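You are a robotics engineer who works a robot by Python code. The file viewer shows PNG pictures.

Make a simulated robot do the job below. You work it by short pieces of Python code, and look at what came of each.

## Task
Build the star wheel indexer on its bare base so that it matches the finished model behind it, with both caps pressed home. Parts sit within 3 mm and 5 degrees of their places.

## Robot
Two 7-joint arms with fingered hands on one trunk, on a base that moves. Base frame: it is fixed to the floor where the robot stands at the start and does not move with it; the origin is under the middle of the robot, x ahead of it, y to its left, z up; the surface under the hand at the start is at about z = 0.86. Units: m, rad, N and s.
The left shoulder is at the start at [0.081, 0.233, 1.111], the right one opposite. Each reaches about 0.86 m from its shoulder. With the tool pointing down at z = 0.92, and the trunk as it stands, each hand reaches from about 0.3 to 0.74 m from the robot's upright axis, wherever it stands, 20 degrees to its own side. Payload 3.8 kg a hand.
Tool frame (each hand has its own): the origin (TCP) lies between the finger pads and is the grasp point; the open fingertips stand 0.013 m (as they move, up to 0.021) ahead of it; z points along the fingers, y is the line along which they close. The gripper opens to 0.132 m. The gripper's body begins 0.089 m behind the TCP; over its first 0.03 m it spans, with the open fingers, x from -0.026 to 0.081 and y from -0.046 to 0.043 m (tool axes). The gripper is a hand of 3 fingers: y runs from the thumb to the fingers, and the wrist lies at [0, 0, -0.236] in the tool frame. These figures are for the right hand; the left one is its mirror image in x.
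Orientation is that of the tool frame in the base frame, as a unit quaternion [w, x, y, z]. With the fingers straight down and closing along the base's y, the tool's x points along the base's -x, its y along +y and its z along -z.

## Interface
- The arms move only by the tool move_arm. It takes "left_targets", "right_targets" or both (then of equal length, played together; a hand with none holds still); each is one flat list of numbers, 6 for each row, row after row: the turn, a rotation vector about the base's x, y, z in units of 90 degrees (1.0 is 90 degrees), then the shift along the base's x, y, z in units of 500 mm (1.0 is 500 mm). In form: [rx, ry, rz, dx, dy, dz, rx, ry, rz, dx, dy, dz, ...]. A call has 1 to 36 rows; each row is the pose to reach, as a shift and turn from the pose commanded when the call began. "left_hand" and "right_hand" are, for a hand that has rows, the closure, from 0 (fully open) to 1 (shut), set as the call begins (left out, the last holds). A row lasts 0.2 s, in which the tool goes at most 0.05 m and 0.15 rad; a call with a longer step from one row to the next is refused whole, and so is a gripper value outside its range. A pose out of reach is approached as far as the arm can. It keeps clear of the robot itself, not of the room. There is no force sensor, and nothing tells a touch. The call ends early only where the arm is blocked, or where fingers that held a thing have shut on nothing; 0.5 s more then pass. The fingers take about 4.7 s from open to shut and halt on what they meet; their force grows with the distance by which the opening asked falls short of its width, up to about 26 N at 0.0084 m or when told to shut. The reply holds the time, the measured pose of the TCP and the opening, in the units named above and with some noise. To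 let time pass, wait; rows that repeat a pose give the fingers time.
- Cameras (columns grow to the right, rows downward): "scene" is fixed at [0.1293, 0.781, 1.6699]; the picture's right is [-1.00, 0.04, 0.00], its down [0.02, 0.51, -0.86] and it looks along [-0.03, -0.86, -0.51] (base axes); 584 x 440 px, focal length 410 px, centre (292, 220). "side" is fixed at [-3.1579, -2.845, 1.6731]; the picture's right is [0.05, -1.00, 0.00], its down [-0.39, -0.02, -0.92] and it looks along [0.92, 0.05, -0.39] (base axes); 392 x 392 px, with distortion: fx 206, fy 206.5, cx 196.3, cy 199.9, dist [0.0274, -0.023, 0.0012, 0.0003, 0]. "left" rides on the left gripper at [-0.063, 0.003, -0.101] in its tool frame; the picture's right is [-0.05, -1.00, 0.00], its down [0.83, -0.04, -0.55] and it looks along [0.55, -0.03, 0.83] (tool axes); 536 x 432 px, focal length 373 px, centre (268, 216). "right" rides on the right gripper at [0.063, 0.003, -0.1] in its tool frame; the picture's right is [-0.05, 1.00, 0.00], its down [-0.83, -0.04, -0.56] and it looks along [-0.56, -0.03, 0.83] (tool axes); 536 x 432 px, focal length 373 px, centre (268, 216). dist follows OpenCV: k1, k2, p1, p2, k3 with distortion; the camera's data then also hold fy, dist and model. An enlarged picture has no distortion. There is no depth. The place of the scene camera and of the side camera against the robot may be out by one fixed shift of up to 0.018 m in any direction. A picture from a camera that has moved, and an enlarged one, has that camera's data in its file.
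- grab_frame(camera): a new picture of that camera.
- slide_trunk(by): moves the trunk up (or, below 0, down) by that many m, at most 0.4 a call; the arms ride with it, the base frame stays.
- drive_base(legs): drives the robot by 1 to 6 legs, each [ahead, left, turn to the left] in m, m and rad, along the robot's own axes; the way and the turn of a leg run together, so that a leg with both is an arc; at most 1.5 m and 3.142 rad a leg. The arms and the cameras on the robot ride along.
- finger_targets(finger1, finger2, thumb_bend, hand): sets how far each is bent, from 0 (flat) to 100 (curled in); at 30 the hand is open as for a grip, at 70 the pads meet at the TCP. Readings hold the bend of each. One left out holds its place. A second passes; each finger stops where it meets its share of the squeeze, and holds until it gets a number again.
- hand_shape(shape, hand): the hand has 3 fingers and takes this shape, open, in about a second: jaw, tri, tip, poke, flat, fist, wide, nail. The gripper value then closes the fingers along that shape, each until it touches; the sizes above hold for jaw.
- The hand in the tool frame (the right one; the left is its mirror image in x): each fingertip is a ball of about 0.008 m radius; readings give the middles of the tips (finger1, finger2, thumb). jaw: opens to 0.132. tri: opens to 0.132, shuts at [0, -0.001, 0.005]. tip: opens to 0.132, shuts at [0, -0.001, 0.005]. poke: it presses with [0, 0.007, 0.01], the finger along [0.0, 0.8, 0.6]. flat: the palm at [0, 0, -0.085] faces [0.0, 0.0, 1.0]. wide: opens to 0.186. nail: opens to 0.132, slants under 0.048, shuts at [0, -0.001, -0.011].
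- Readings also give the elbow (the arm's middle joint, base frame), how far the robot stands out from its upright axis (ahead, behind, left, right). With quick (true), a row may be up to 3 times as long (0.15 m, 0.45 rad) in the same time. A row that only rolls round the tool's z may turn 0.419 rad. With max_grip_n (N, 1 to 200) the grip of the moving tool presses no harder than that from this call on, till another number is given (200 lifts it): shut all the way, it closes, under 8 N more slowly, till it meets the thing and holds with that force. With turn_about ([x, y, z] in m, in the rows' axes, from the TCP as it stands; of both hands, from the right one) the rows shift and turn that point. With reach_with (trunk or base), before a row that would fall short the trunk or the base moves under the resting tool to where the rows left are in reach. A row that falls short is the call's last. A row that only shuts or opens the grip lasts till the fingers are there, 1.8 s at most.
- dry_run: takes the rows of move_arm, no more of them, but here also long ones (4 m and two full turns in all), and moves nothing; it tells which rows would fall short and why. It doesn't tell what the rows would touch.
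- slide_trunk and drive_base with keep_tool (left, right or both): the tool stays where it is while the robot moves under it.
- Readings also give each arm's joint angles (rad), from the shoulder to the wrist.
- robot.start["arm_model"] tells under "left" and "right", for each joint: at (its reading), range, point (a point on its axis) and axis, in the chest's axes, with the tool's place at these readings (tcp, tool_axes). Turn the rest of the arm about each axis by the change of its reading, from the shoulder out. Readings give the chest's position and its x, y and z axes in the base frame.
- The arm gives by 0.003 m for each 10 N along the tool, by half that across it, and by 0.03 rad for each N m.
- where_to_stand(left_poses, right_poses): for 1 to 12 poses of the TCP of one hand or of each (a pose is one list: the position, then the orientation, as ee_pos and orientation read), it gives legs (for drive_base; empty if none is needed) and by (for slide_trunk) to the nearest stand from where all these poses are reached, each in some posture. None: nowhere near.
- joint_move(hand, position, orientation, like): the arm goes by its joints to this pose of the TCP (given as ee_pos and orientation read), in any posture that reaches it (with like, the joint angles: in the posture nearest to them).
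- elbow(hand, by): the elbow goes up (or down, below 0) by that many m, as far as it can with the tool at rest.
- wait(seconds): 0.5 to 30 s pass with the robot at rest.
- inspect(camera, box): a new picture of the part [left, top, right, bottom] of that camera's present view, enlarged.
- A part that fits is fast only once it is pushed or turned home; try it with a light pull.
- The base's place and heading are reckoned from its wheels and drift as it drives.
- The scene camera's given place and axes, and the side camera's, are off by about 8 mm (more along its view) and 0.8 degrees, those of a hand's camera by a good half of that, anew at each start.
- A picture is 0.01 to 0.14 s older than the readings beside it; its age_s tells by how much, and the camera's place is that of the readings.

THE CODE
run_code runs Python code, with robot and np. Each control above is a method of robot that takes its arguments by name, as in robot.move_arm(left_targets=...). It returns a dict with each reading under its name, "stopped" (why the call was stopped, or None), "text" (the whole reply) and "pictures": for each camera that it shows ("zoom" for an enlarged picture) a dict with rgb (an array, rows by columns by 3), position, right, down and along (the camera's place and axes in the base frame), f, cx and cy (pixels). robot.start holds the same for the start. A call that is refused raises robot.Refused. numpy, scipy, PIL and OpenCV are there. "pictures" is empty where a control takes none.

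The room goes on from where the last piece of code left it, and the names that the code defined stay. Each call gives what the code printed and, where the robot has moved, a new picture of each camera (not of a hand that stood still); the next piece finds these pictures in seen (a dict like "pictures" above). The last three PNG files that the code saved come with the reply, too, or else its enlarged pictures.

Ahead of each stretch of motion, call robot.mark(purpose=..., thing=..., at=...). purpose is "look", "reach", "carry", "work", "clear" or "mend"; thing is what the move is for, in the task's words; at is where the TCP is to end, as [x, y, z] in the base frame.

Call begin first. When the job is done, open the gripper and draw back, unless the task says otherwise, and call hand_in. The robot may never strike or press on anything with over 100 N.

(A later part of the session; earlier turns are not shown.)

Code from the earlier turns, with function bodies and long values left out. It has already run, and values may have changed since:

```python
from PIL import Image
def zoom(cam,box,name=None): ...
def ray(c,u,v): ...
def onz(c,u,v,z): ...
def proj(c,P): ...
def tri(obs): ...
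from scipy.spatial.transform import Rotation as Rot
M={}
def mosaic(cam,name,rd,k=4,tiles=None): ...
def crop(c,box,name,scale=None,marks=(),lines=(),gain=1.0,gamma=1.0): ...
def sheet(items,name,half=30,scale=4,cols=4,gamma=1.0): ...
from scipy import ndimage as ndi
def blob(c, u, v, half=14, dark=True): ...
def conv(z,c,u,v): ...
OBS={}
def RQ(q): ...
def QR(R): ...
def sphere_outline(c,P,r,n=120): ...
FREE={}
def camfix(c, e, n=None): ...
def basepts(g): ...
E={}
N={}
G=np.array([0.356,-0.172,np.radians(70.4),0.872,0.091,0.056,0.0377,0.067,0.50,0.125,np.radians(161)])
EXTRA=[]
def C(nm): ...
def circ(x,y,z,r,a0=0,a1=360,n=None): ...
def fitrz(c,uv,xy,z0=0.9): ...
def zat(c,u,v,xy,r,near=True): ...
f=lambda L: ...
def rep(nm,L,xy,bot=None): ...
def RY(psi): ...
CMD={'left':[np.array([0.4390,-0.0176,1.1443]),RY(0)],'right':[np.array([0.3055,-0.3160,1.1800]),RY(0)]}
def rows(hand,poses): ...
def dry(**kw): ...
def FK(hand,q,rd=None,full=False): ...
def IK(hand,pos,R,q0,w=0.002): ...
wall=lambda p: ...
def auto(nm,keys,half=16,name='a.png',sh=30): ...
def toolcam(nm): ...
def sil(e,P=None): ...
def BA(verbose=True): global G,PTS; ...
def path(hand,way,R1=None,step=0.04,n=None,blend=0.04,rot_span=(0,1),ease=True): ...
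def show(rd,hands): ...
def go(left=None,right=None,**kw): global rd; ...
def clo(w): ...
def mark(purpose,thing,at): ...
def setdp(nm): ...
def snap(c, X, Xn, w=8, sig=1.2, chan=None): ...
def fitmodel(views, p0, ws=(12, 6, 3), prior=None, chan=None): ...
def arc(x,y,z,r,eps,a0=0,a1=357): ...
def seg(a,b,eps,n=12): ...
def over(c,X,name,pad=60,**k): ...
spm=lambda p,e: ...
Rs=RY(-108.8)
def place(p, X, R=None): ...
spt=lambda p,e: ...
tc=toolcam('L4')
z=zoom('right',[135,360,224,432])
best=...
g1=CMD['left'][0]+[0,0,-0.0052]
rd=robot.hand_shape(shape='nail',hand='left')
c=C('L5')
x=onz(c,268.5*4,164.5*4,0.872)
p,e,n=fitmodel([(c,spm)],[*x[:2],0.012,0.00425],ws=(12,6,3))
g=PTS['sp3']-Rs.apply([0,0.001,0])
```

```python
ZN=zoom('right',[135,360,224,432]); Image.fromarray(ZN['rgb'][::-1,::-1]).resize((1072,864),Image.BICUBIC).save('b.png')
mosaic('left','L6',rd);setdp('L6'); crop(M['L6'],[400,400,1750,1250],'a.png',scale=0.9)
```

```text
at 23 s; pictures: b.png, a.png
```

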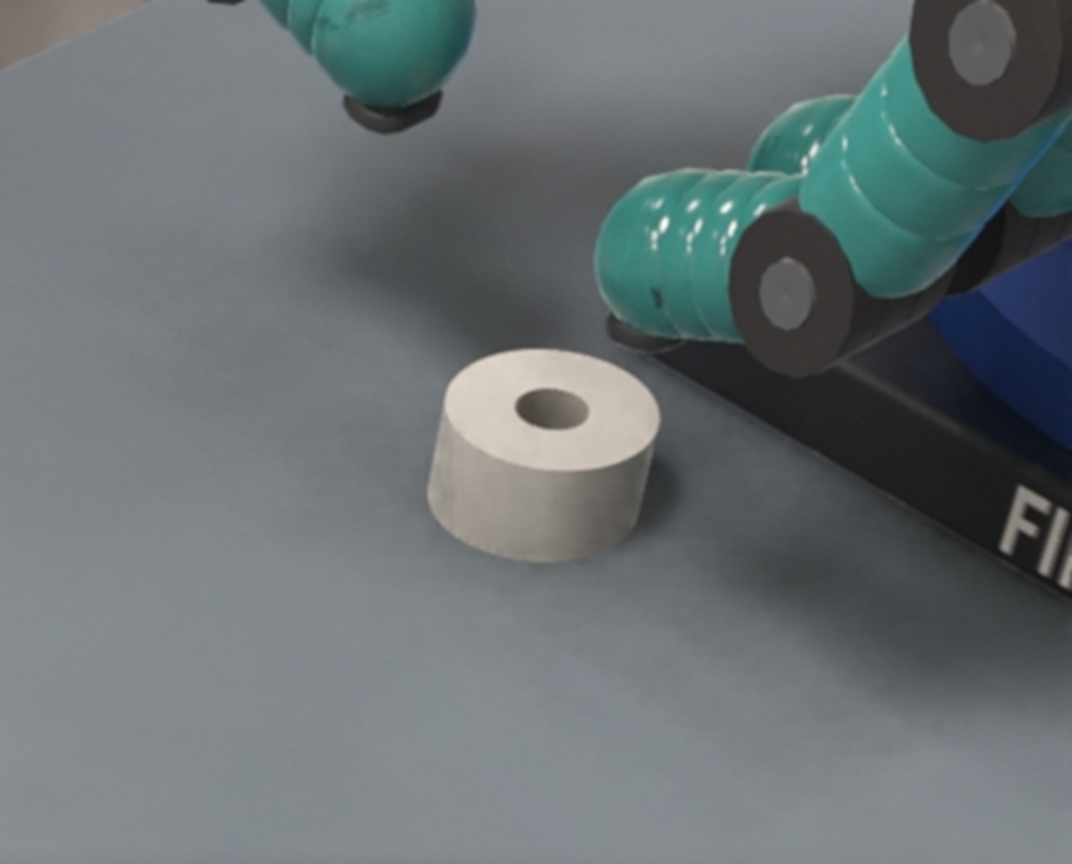

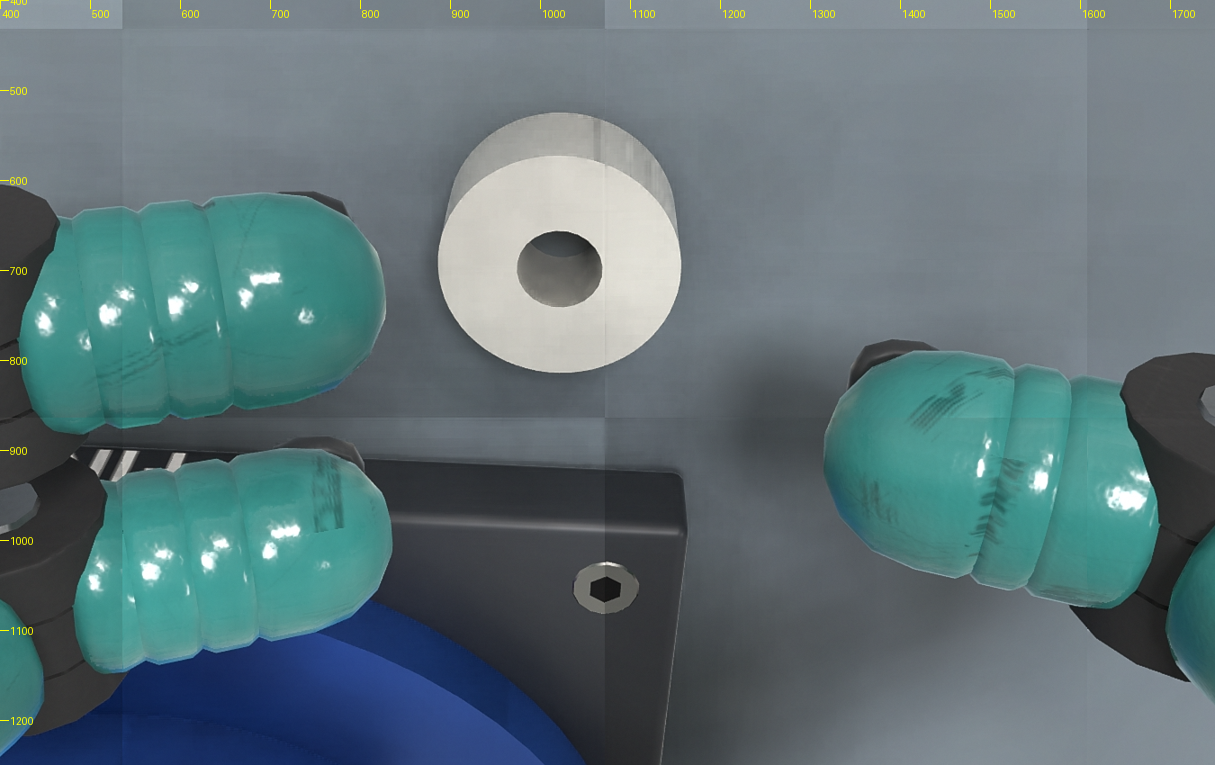

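```python
OBS['L5','m--']=tuple(blob(M['L5'],1117,1020,half=24));print(OBS['L5','m--'])
OBS['L6','m--']=tuple(blob(M['L6'],1073,1054.5,half=24));print(OBS['L6','m--'])
OBS['L6','m-+']=tuple(blob(M['L6'],257*4,409*4,half=22));print(OBS['L6','m-+'])
c=C('L6');x=onz(c,1022,699,0.872);p,e,n=fitmodel([(c,spm)],[*x[:2],0.012,0.00425],ws=(12,6,3));print(p,e,n)
OBS['L6','sp3']=tuple(proj(c,[p[0],p[1],0.872]))
mosaic('right','R1c',rd);setdp('R1c')
BA(False)
auto('R1c',['s++','s+-','s--','sp3','star','drv'],half=20,name='c.png')
OBS['R1c','star']=tuple(blob(M['R1c'],951,520,half=32));OBS['R1c','drv']=tuple(blob(M['R1c'],349,1027,half=30))
BA();print(PTS['sp3'],N['L6'],N['R1c'])
def toolpose(nm):
    c=C(nm);t=toolcam(nm)
    A=np.array([c['right'],c['down'],c['along']]).T;B=np.array([t['right'],t['down'],t['along']]).T
    R=Rot.from_matrix(A@B.T); return c['position']-R.apply(t['position']),R
tp,tR=toolpose('L6');print(tp,(tR*Rs.inv()).as_rotvec(),'spacer in tool',tR.inv().apply(PTS['sp3']-tp))
zc=camfix(ZN,E['right'],N['R1c'])
tips=np.array(rd['left_fingertips'])
L=[np.vstack([sphere_outline(zc,tp+tR.apply(t),0.008) for t in tips])]
for dz in (0.009,0.011):
    L.append(np.vstack([proj(zc,tp+tR.apply(circ(t[0],t[1],t[2]+dz,0.006))) for t in tips[[0,2]]]))
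crop(zc,[130,220,420,432],'a.png',scale=4,lines=L)
tc=toolcam('L6');L=[np.vstack([sphere_outline(tc,t,0.008) for t in tips])]
for dz in (0.009,0.011): L.append(np.vstack([proj(tc,circ(t[0],t[1],t[2]+dz,0.006)) for t in tips]))
crop(tc,[550,500,1650,1150],'b.png',scale=1.1,lines=L)
```

```text
(np.float64(1116.9380053908355), np.float64(1019.9743935309973))
(np.float64(1073.0027100271002), np.float64(1054.8536585365853))
(np.float64(1026.9259259259259), np.float64(1638.762962962963))
[0.3825 0.0618 0.012  0.0042] 0.0026932283114221222 238
s++ [ 779.6 1247. ] [-2.9  2.6]
s+- [1329.7  908.4] [-3.2  2.7]
s-- [1561.8 1175.4] [-2.3  2.6]
sp3 [ 713.1 1591.5] [-1.7  1.9]
fail star
star [956.7 514.9] [0. 0.]
fail drv
drv [ 354.  1023.9] [0. 0.]
cost 24.4 n 104
G [ 0.3531 -0.1719  1.2321  0.873   0.0911  0.056   0.0375  0.0668  0.4927  0.1258  2.8128] 
sd [0.0002 0.0003 0.0014 0.0012 0.0001 0.0001 0.0001 0.0002 0.0005 0.0005 0.0017]
left [-0.0009  0.0011  0.0024 -0.0016  0.0073 -0.004 ] [0.0003 0.0007 0.001  0.0014 0.0014 0.0015]
right [ 0.0017 -0.0012 -0.0012  0.0091 -0.0009  0.0026] [0.0004 0.0006 0.001  0.0008 0.0011 0.0013]
scene [-0.0002  0.0121 -0.0092  0.001   0.0095 -0.003 ] [0.0026 0.0024 0.0018 0.0016 0.002  0.002 ]
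A [ 0.3656 -0.1365  0.9398] B [ 0.3406 -0.2073  0.9398]
[0.3819 0.0617 0.8718] [-0.0011 -0.0003  0.      0.0005 -0.0001  0.0012] [-0.0007 -0.0008 -0.0005  0.0002 -0.0003 -0.0004]
[0.3777 0.0618 0.891 ] [ 0.0005  0.0016 -0.002 ] spacer in tool [0.0013 0.0041 0.0193]
at 23 s; pictures: c.png, a.png, b.png
```

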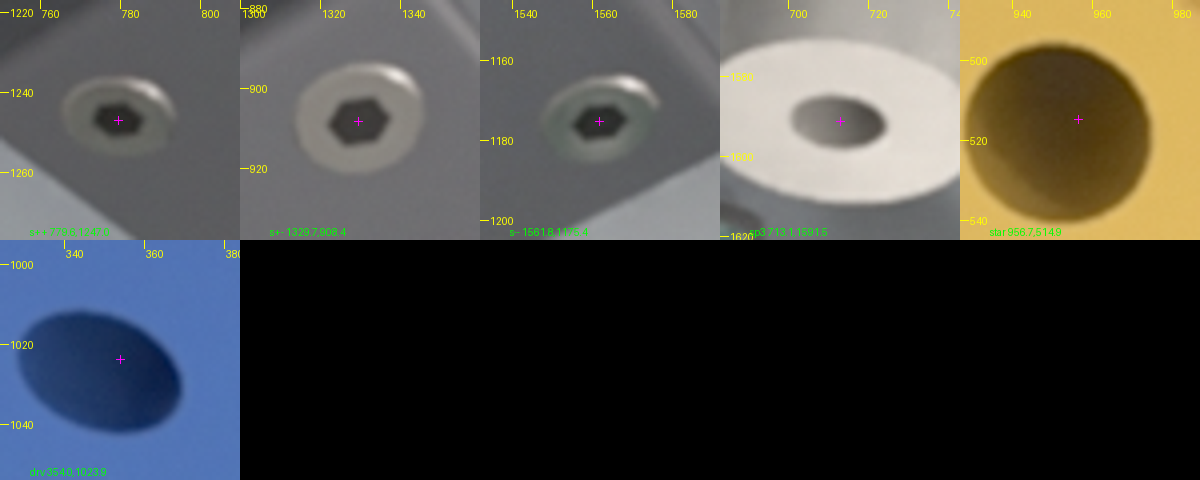

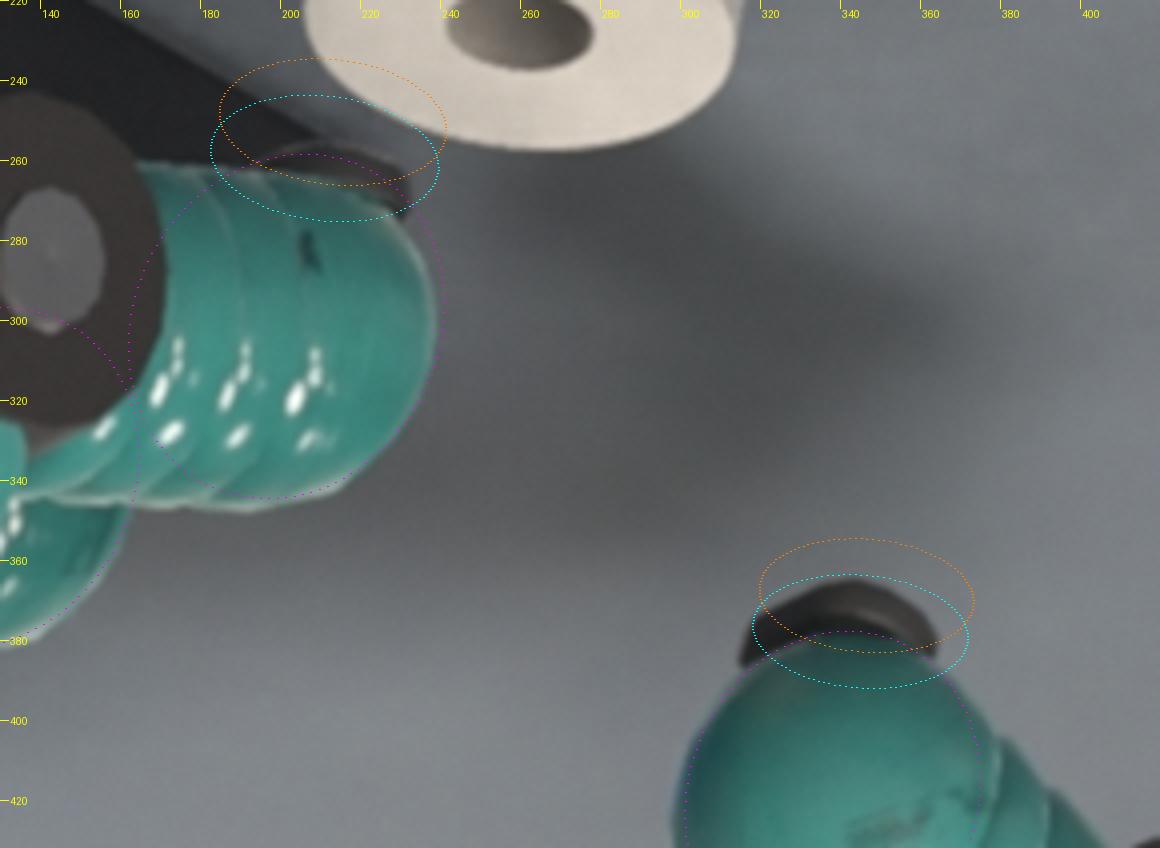

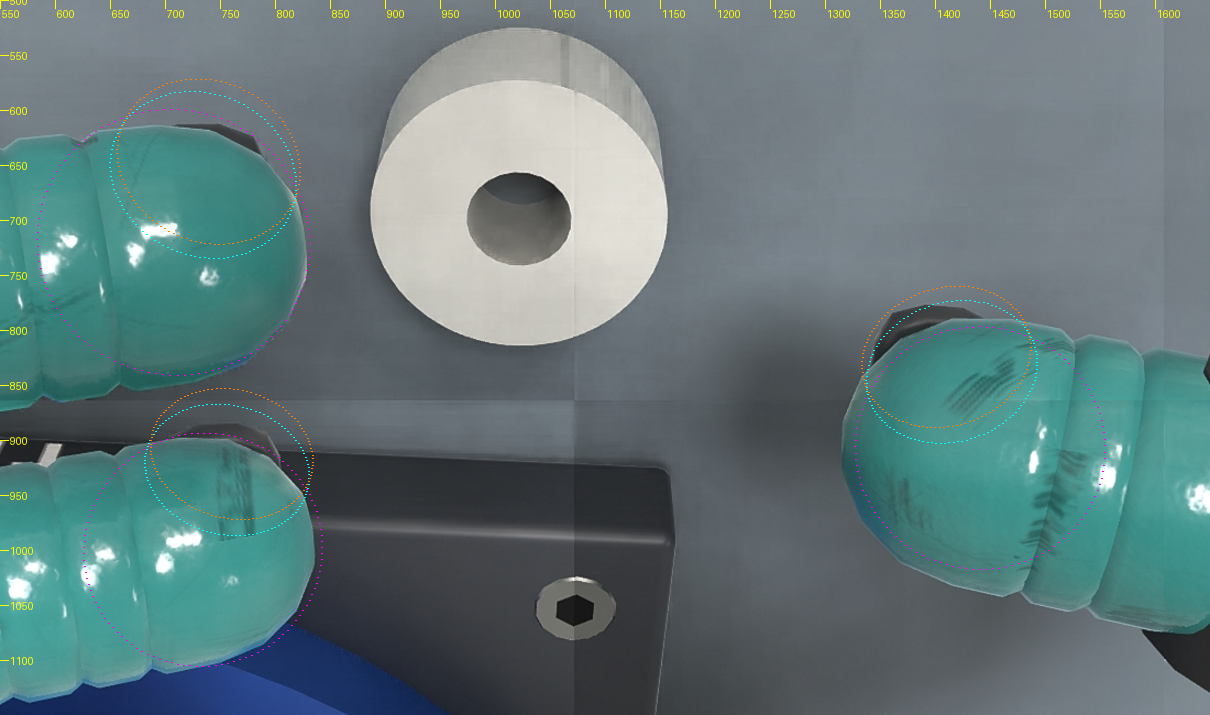

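```python
g=CMD['left'][0]+Rs.apply([0.0012,0.0029,0]); g[2]=0.8582
mark('mend','spacer',g)
go(left=path('left',[[*g[:2],0.875],g],step=0.009))
go(left=[(g,Rs)],left_hand=1.0,max_grip_n=5)
ZN=zoom('right',[135,360,224,432]); Image.fromarray(ZN['rgb'][::-1,::-1]).resize((1072,864),Image.BICUBIC).save('b.png')
```

```text
t 24.5 stopped None chest [0.0357, 0.0, 1.0936] [-0.0037, 0.0006, -0.003]
left cmd [0.3813 0.0626 0.8582] ee-cmd mm [-0.3  0.1  1. ] fk-cmd [ 0.5 -0.7  0.7] rot mrad [ 0.5  2.8 -0.1]
  open 0.0343 bend [64.0, 64.0, 48.0] tips [[-0.0119, 0.0247, -0.0114], [0.0122, 0.0246, -0.011], [0.0006, -0.027, -0.0111]] q [1.838, 0.894, -1.265, 2.154, -1.574, 1.552, -1.805]
NOTE ["left joints allow a turn about the tool's z of: [1.047, -4.712]"]
t 26.2 stopped None chest [0.0356, 0.0, 1.0936] [-0.0037, 0.0006, -0.003]
left cmd [0.3813 0.0626 0.8582] ee-cmd mm [-0.4  0.1  1.3] fk-cmd [-0.1 -0.6  0.8] rot mrad [ 0.5  2.8 -0.1]
  open 0.0152 bend [72.0, 72.0, 53.0] tips [[-0.0122, 0.0142, -0.0113], [0.0115, 0.014, -0.0108], [-0.0008, -0.0193, -0.0136]] q [1.838, 0.894, -1.265, 2.155, -1.573, 1.552, -1.805]
NOTE ["left joints allow a turn about the tool's z of: [1.047, -4.712]"]
at 26 s; pictures: scene, left, side, b.png
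```

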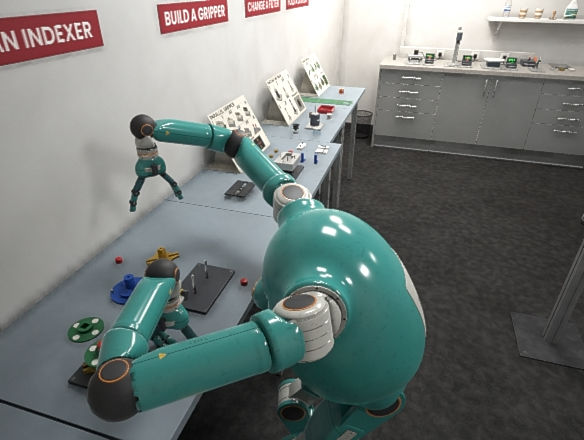

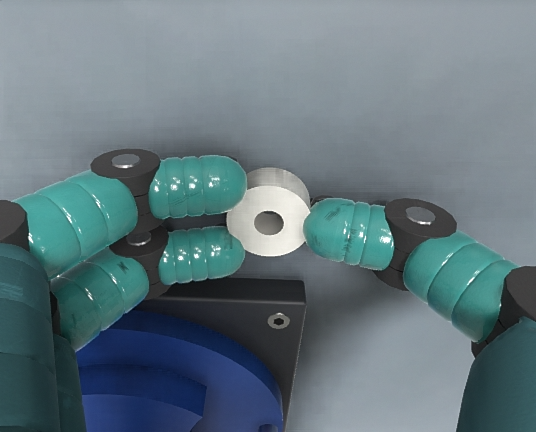

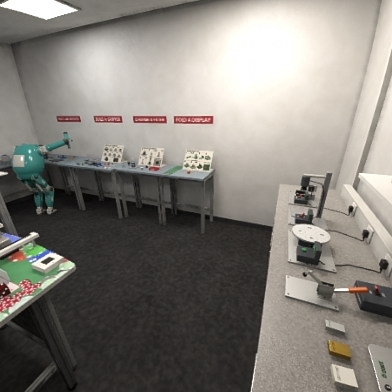

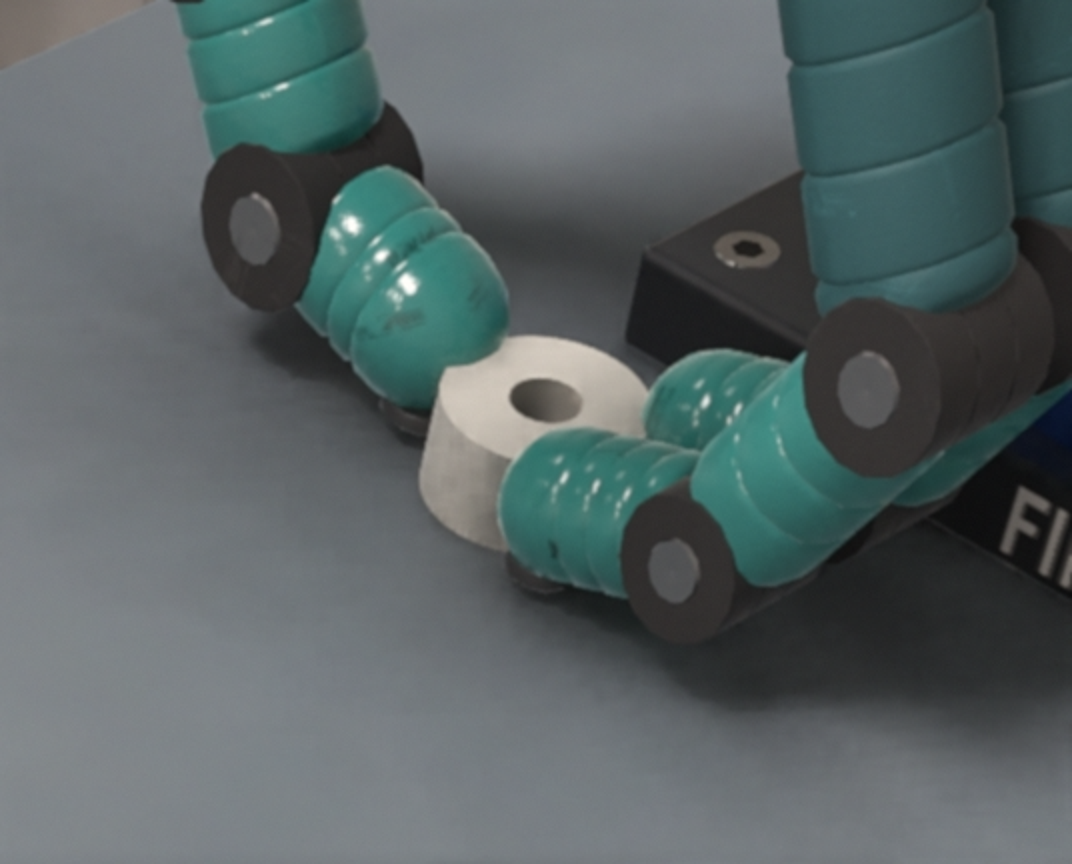

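```python
MID=[(1,1),(2,1),(1,2),(2,2)]
mosaic('left','L7',rd,tiles=MID);setdp('L7')
tc=toolcam('L7')
def multi(views,inits,**k):
    rs=[fitmodel(views,p,**k) for p in inits]; return min(rs,key=lambda r:r[1]/r[2])
p,e,n=multi([(tc,spt)],[[0,y,z,0,0] for y in (0,0.0015) for z in (-0.012,-0.014)],ws=(20,10,5,3));print(p,e,n)
over(tc,spt(p,0),'a.png',pad=200); pL7=p
```

```text
[-0.0007 -0.0004 -0.0133  0.0514  0.0065] 0.008999803823260686 208
at 26 s; pictures: a.png
```

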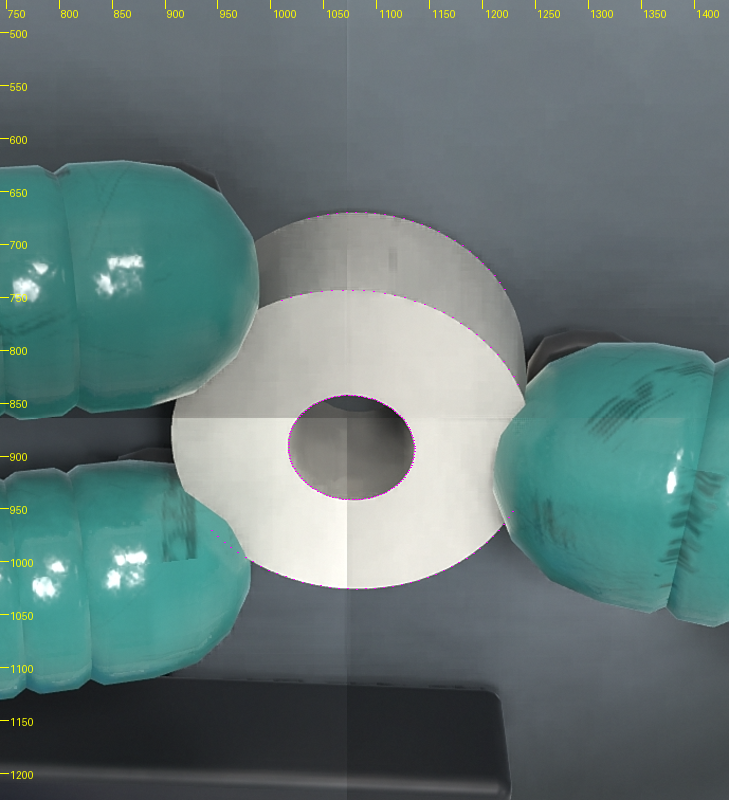

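```python
B_=PTS['Btop']
mark('carry','spacer',[*B_[:2],0.872])
go(left=path('left',[g+[0,0,0.014]],step=0.008))
mosaic('left','L8',rd,tiles=MID);setdp('L8')
tc=toolcam('L8');p,e,n=fitmodel([(tc,spt)],pL7,ws=(20,10,5,3));print(p,e,n)
over(tc,spt(p,0),'a.png',pad=200); pL8=p
```

```text
t 27.1 stopped None chest [0.0357, 0.0, 1.0936] [-0.0037, 0.0006, -0.003]
left cmd [0.3813 0.0626 0.8722] ee-cmd mm [-0.6 -1.   0.5] fk-cmd [ 0.3 -1.2  0.9] rot mrad [ 0.   0.  -0.1]
  open 0.0148 bend [72.0, 72.0, 53.0] tips [[-0.0118, 0.0132, -0.0101], [0.0115, 0.014, -0.0108], [0.0001, -0.0191, -0.0118]] q [1.861, 0.901, -1.244, 2.155, -1.539, 1.567, -1.806]
NOTE ["left joints allow a turn about the tool's z of: [1.047, -4.712]"]
[-0.0007 -0.0003 -0.013   0.0559  0.0107] 0.012704927316356179 207
at 27 s; pictures: scene, left, side, a.png
```

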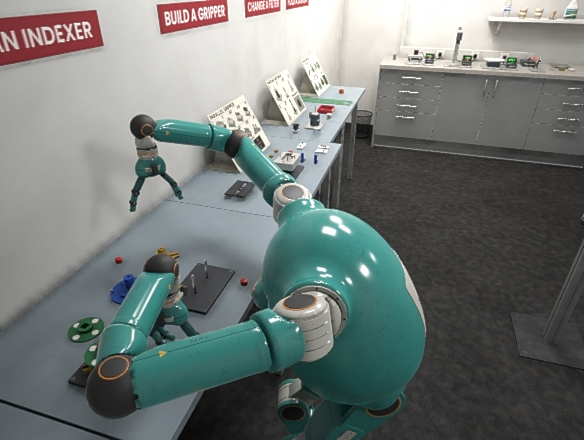

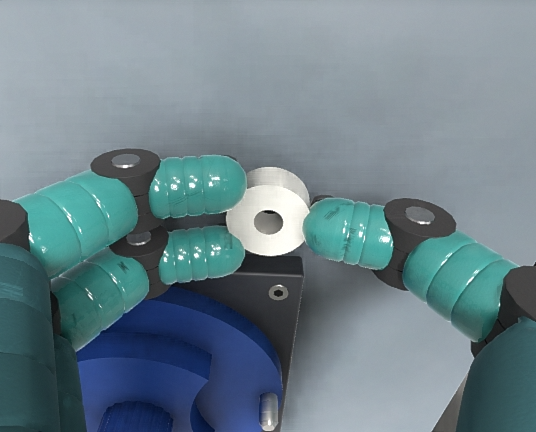

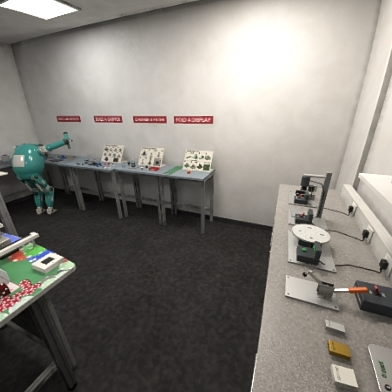

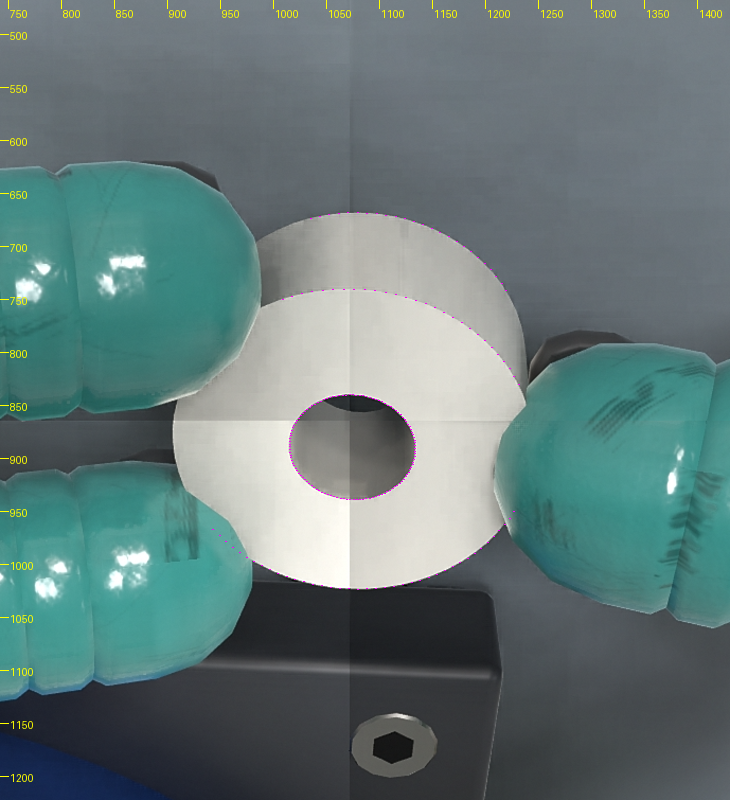

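```python
def tcp_for(p,target,psi):
    R=RY(psi)*Rot.from_rotvec([p[3],p[4],0]).inv(); return np.array(target)-R.apply(p[:3]),R
t1,Rb=tcp_for(pL8,B_+[0,0,0.011+0.007],-60)
cur=CMD['left'][0]
pl=path('left',[[cur[0]-0.005,cur[1]-0.02,0.975],[*t1[:2],0.975],t1],Rb,step=0.035,blend=[0.05,0.02],rot_span=(0.15,0.9))
t=dry(left=pl+[(t1-[0,0,0.075],Rb)]); print(len(pl),t)
if t.startswith('every'):
    go(left=pl)
```

```text
14 every row is in reach
left fingertips at the last pose, as now bent (base frame): [[0.359, -0.21, 0.881], [0.347, -0.189, 0.882], [0.324, -0.216, 0.881]]
t 30.4 stopped None chest [0.0357, -0.0006, 1.0942] [-0.0037, 0.0006, -0.003]
left cmd [ 0.3412 -0.2063  0.9448] ee-cmd mm [2.7 0.2 0.3] fk-cmd [ 1.5 -0.   1.5] rot mrad [ 2.5  2.4 -2.7]
  open 0.0144 bend [72.0, 72.0, 53.0] tips [[-0.0115, 0.0136, -0.0111], [0.0115, 0.014, -0.0108], [0.0, -0.0189, -0.0102]] q [2.314, 0.122, -1.304, 1.395, -1.381, 1.581, -0.852]
NOTE ["left joints allow a turn about the tool's z of: [2.094, -4.189]"]
at 30 s; pictures: scene, left, side
```

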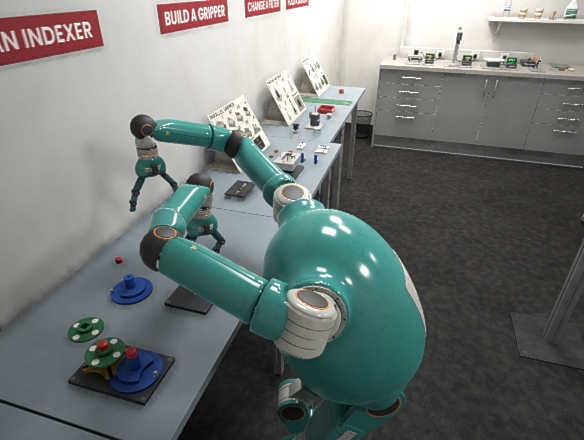

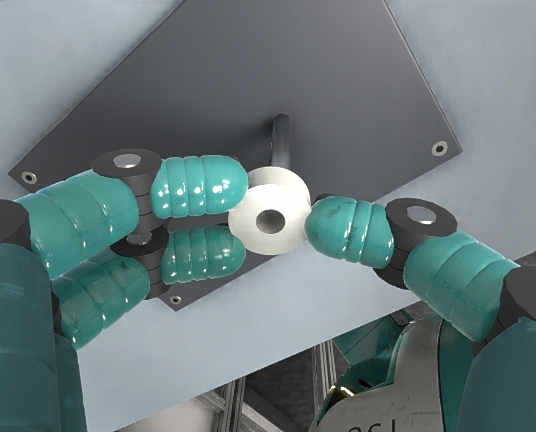

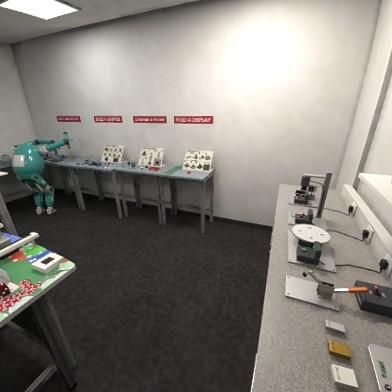

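```python
mosaic('left','L9',rd);setdp('L9'); mosaic('right','R1d',rd);setdp('R1d'); mosaic('scene','S2',rd,tiles=[(0,2),(1,2),(0,3),(1,3)])
def screw(nm,k):
    # ring + hex of a screw head, found from a coarse search around the prediction
    c=C(nm);X=PTS[k];u,v=proj(c,X); s=c['f']/((X-c['position'])@c['along'])
    half=int(s*0.0035)+3; H,W=c['rgb'].shape[:2]
    R_=int(s*0.003)+4
    if not(half+R_<u<W-half-R_ and half+R_<v<H-half-R_): return None
    g=c['rgb'].astype(np.float32).mean(2); x0,y0=max(0,int(u)-100),max(0,int(v)-100); g=g[y0:y0+200,x0:x0+200]
    d=ndi.gaussian_filter(g,s*0.0008)-ndi.gaussian_filter(g,s*0.002)
    yy,xx=np.mgrid[:g.shape[0],:g.shape[1]]; d[np.hypot(xx+x0-u,yy+y0-v)>R_]=1e9
    j,i=np.unravel_index(d.argmin(),d.shape)
    return blob(c,i+x0,j+y0,half=half)
def screws(nm,keys,name='c.png'):
    it=[]
    for k in keys:
        q=screw(nm,k)
        if q is None: print('no',nm,k); continue
        OBS[nm,k]=tuple(q); it.append((nm+k,M[nm],*q))
    return it
it=screws('L9',['s++','s--','s-+'])+screws('R1d',['s++','s+-','s--','m--'])+screws('S2',['s++','s-+'])
sheet(it,'c.png',half=36,scale=3,cols=5,gamma=0.7)
BA()
tc=toolcam('L9');p,e,n=fitmodel([(tc,spt)],pL8,ws=(20,10,5,3));print(p,e,n); pL9=p
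tp,tR=toolpose('L9');print('tool',tp-CMD['left'][0],(tR*CMD['left'][1].inv()).as_rotvec())
top=tp+tR.apply(p[:3]);bot=tp+tR.apply(place(p,np.array([[0,0,-0.011]]))[0]); print('top-B',top-PTS['Btop'],'bot-B',bot-PTS['Btop'])
W_=lambda X:tp+tR.apply(place(p,X))
B_=PTS['Btop']
over(C('R1d'),[W_(np.vstack([arc(0,0,0,.012,0),arc(0,0,0,.0042,0),arc(0,0,-.011,.012,0)])),circ(*B_,0.0025)],'b.png',pad=50)
over(C('L9'),[W_(np.vstack([arc(0,0,0,.012,0),arc(0,0,0,.0042,0)])),np.vstack([circ(*B_[:2],z,0.004) for z in (G[3],G[3]+0.02,G[3]+0.04)])],'a.png',pad=50)
```

```text
cost 28.6 n 122
G [ 0.353  -0.1719  1.2315  0.8727  0.0911  0.0561  0.0375  0.0669  0.4928  0.1259  2.8124] 
sd [0.0002 0.0003 0.0013 0.0011 0.0001 0.0001 0.0001 0.0002 0.0004 0.0004 0.0015]
left [-0.0009  0.0012  0.0024 -0.0014  0.0066 -0.0039] [0.0003 0.0006 0.0009 0.0011 0.0013 0.0013]
right [ 0.0019 -0.0014 -0.0011  0.0092 -0.0012  0.003 ] [0.0004 0.0006 0.001  0.0008 0.001  0.0012]
scene [-0.0009  0.0122 -0.0097  0.001   0.0101 -0.0029] [0.0025 0.0023 0.0017 0.0015 0.0019 0.0019]
A [ 0.3655 -0.1365  0.9396] B [ 0.3405 -0.2073  0.9396]
[-0.0007 -0.0008 -0.0126  0.0205  0.0136] 0.015894368792346174 207
tool [0.0017 0.0008 0.001 ] [ 0.002   0.0004 -0.0041]
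top-B [0.0014 0.0005 0.0188] bot-B [0.0017 0.0008 0.0078]
at 30 s; pictures: c.png, b.png, a.png
```

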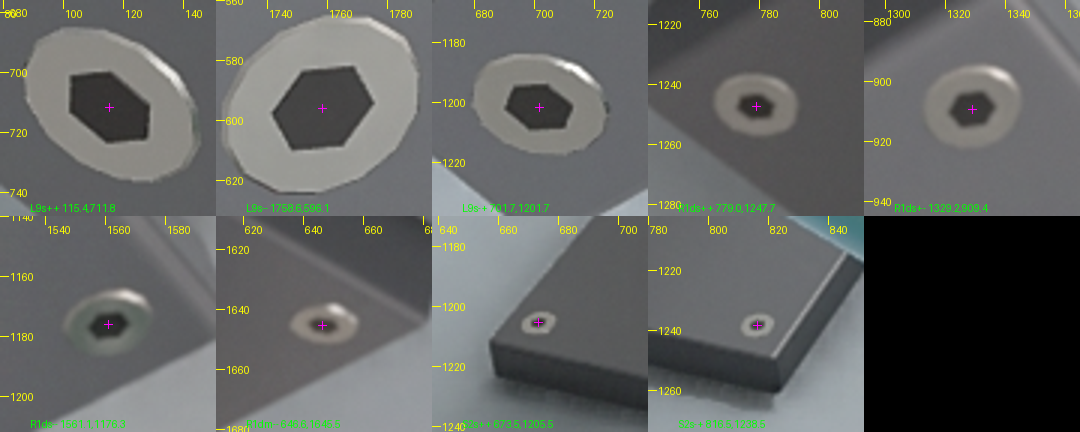

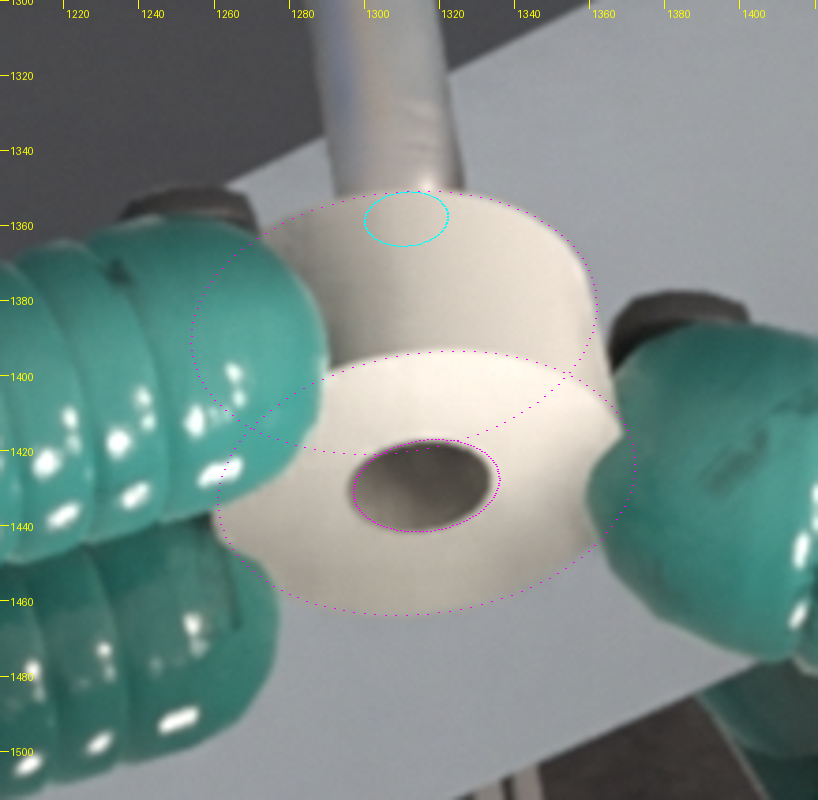

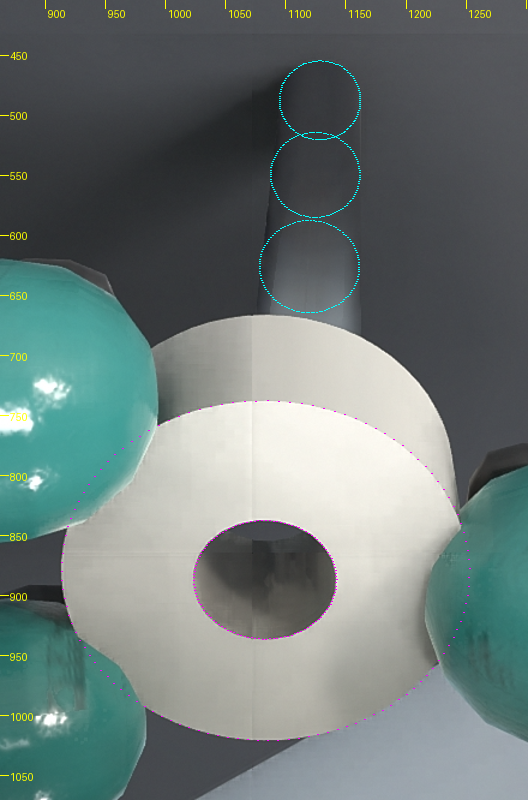

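```python
err=tp-CMD['left'][0]+np.array([0.0002,0.0002,0])
pp=pL9.copy();pp[3]-=0.008
t2,Rb=tcp_for(pp,B_+[0,0,0.011+0.001],-60); t2=t2-err
go(left=path('left',[t2],Rb,n=2,ease=False))
def measure_sp(nm,p0):
    mosaic('left',nm,rd,tiles=MID+[(0,1),(3,1)]);setdp(nm); screws(nm,['s++','s--','s-+']); BA(False)
    tc=toolcam(nm);p,e,n=fitmodel([(tc,spt)],p0,ws=(20,10,5,3));print(p,e,n)
    tp,tR=toolpose(nm);print('tool',tp-CMD['left'][0],(tR*CMD['left'][1].inv()).as_rotvec())
    top=tp+tR.apply(p[:3]);bot=tp+tR.apply(place(p,np.array([[0,0,-0.011]]))[0]); print('top-B',top-PTS['Btop'],'bot-B',bot-PTS['Btop'])
    over(C(nm),[tp+tR.apply(spt(p,0)),circ(*PTS['Btop'],0.0025)],'a.png',pad=80)
    return p,tp,top,bot
pL10,tp,top,bot=measure_sp('L10',pL9)
```

```text
t 31.2 stopped None chest [0.0358, -0.0005, 1.0942] [-0.0037, 0.0006, -0.003]
left cmd [ 0.3392 -0.2073  0.938 ] ee-cmd mm [-0.1  0.8  0.9] fk-cmd [0.2 0.3 1.3] rot mrad [ 2.5 -3.7 -4.5]
  open 0.0144 bend [72.0, 72.0, 53.0] tips [[-0.0115, 0.0136, -0.0111], [0.0115, 0.014, -0.0108], [0.0, -0.0189, -0.0102]] q [2.286, 0.131, -1.3, 1.408, -1.377, 1.557, -0.85]
NOTE ["left joints allow a turn about the tool's z of: [2.094, -4.363]"]
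no L10 s++
[-0.0007 -0.0008 -0.0127  0.0196  0.0125] 0.009049899554732265 208
tool [0.0001 0.0009 0.0009] [ 0.0017 -0.0021 -0.0023]
top-B [-0.0018 -0.      0.0121] bot-B [-0.0018 -0.0001  0.0011]
at 31 s; pictures: scene, left, side, a.png
```

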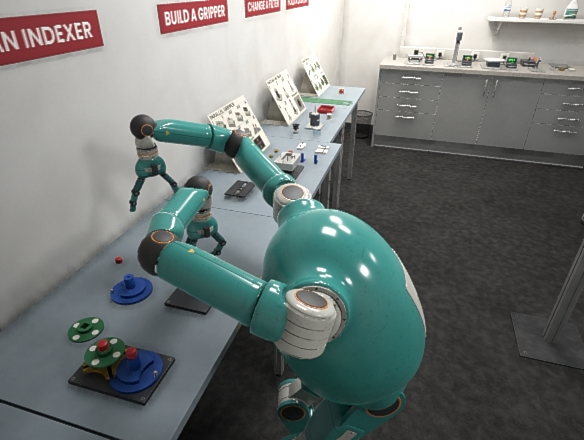

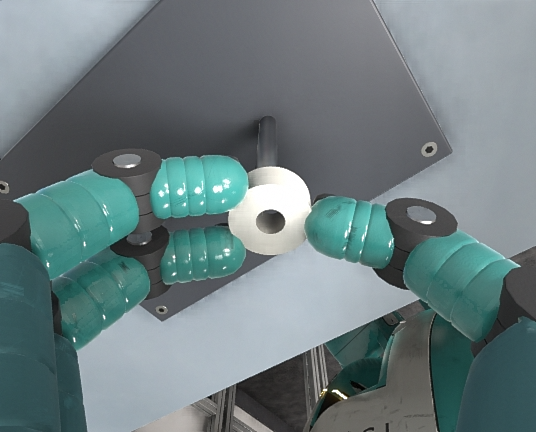

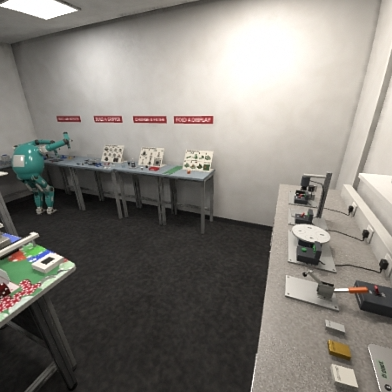

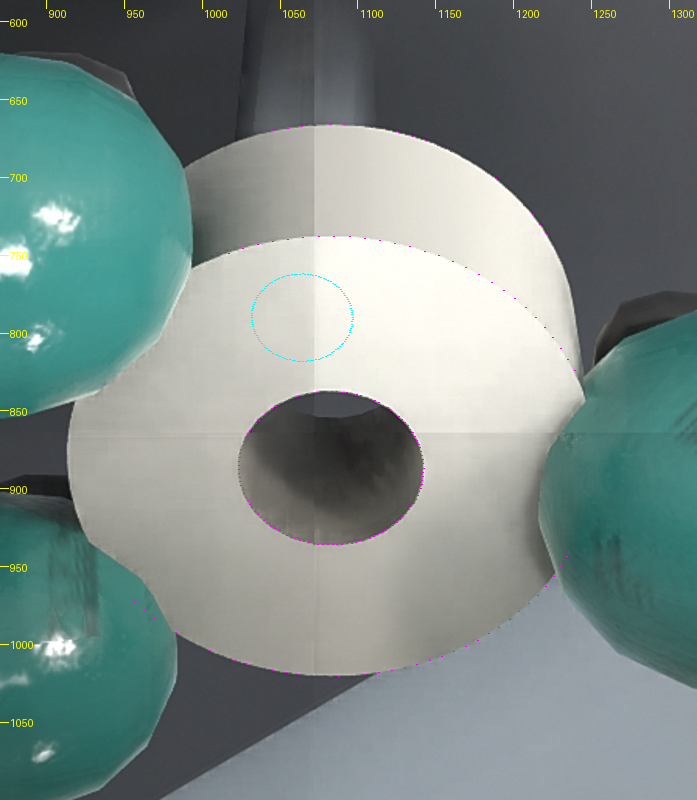

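```python
t3=CMD['left'][0]+[0.0016,0.0002,0]
go(left=[(t3+[0,0,dz],Rb) for dz in (0,-0.002,-0.005,-0.009,-0.013)])
pL11,tp,top,bot=measure_sp('L11',pL10)
```

```text
t 32.6 stopped None chest [0.0358, -0.0006, 1.0942] [-0.0037, 0.0006, -0.003]
left cmd [ 0.3408 -0.2071  0.925 ] ee-cmd mm [0.5 0.4 0.9] fk-cmd [0.2 0.3 1.5] rot mrad [ 0.7 -2.7 -0. ]
  open 0.0144 bend [72.0, 72.0, 53.0] tips [[-0.0115, 0.0136, -0.0111], [0.0115, 0.014, -0.0108], [0.0, -0.0189, -0.0102]] q [2.267, 0.127, -1.318, 1.415, -1.396, 1.539, -0.848]
NOTE ["left joints allow a turn about the tool's z of: [2.094, -4.363]"]
no L11 s++
no L11 s-+
[-0.0008 -0.0008 -0.0128  0.0223  0.012 ] 0.022898584817741808 207
tool [0.0003 0.0009 0.0006] [ 0.0038 -0.0022 -0.0028]
top-B [ 0.     -0.     -0.0012] bot-B [-0.     -0.     -0.0122]
at 33 s; pictures: scene, left, side, a.png
```

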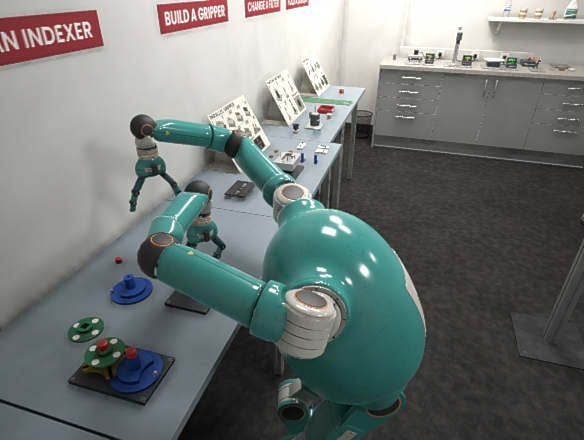

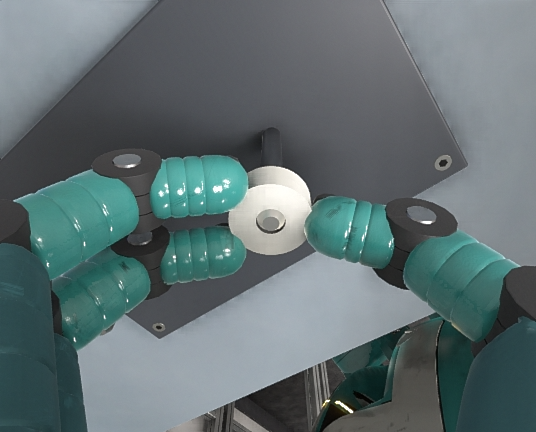

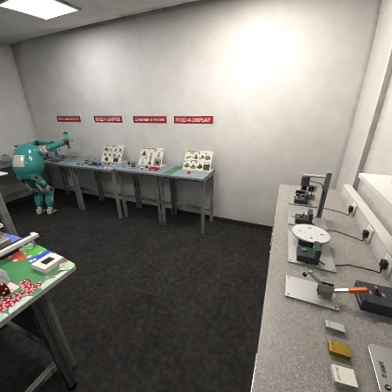

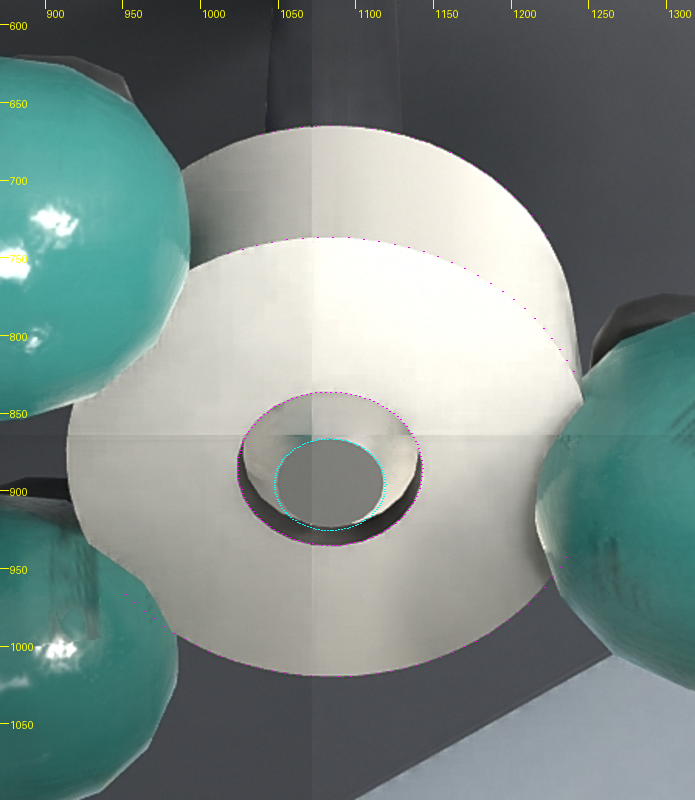

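```python
t4=CMD['left'][0]+[0,0,-0.0543]
go(left=path('left',[t4],step=0.011))
pL12,tp,top,bot=measure_sp('L12',pL11)
# driver geometry
d0=PTS['drv'];zt=PTS['sp'][2]-0.011;print('zt',zt,d0)
def facing(c,xy): d=c['position'][:2]-xy[:2]; return np.degrees(np.arctan2(d[1],d[0]))
def drvm(a,full=True):
    def fn(p,e):
        x,y,H,rk,hl,rl,hd,rd_,z0=p
        return np.vstack([arc(x,y,H,0.0042,e),arc(x,y,H,rk,e),arc(x,y,hl,rl,e,a-70,a+70),arc(x,y,hd,rd_,e,a-80,a+80),arc(x,y,z0,rd_,e,a-60,a+60)])
    return fn
vs=[(C(n),drvm(facing(C(n),d0))) for n in ('R0','R1','S2')]
DR,e,n=fitmodel(vs,[d0[0],d0[1],d0[2],0.014,zt+0.019,0.041,zt+0.008,0.059,zt],ws=(5,4,3));print(DR,DR[[2,4,6,8]]-zt,e,n)
over(vs[1][0],vs[1][1](DR,0),'b.png',gamma=0.7);over(vs[2][0],vs[2][1](DR,0),'c.png',gamma=0.7,pad=20)
```

```text
t 34.2 stopped None chest [0.0358, -0.0005, 1.0942] [-0.0037, 0.0006, -0.003]
left cmd [ 0.3408 -0.2071  0.8707] ee-cmd mm [-0.4  0.6  0.8] fk-cmd [-0.2  0.   0.6] rot mrad [ 1.7 -1.  -2.7]
  open 0.015 bend [72.0, 72.0, 53.0] tips [[-0.0115, 0.0136, -0.0111], [0.0115, 0.014, -0.0108], [-0.0001, -0.019, -0.0118]] q [2.187, 0.096, -1.395, 1.428, -1.47, 1.464, -0.833]
NOTE ["left joints allow a turn about the tool's z of: [2.094, -3.84]"]
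no L12 s++
no L12 s--
no L12 s-+
[-0.0005 -0.0007 -0.0126  0.0334  0.0234] 0.6635139394363707 170
tool [-0.0001  0.0017 -0.0003] [ 0.0027 -0.0031 -0.002 ]
top-B [-0.0004  0.0011 -0.0565] bot-B [-0.0006  0.0011 -0.0675]
zt 0.860450575157216 [ 0.557  -0.165   0.9163]
[ 0.5571 -0.1649  0.9163  0.0138  0.8792  0.0411  0.8682  0.0592  0.8605] [0.0559 0.0187 0.0078 0.    ] 0.04165472538831524 1111
at 34 s; pictures: scene, left, side, a.png, b.png, c.png
```

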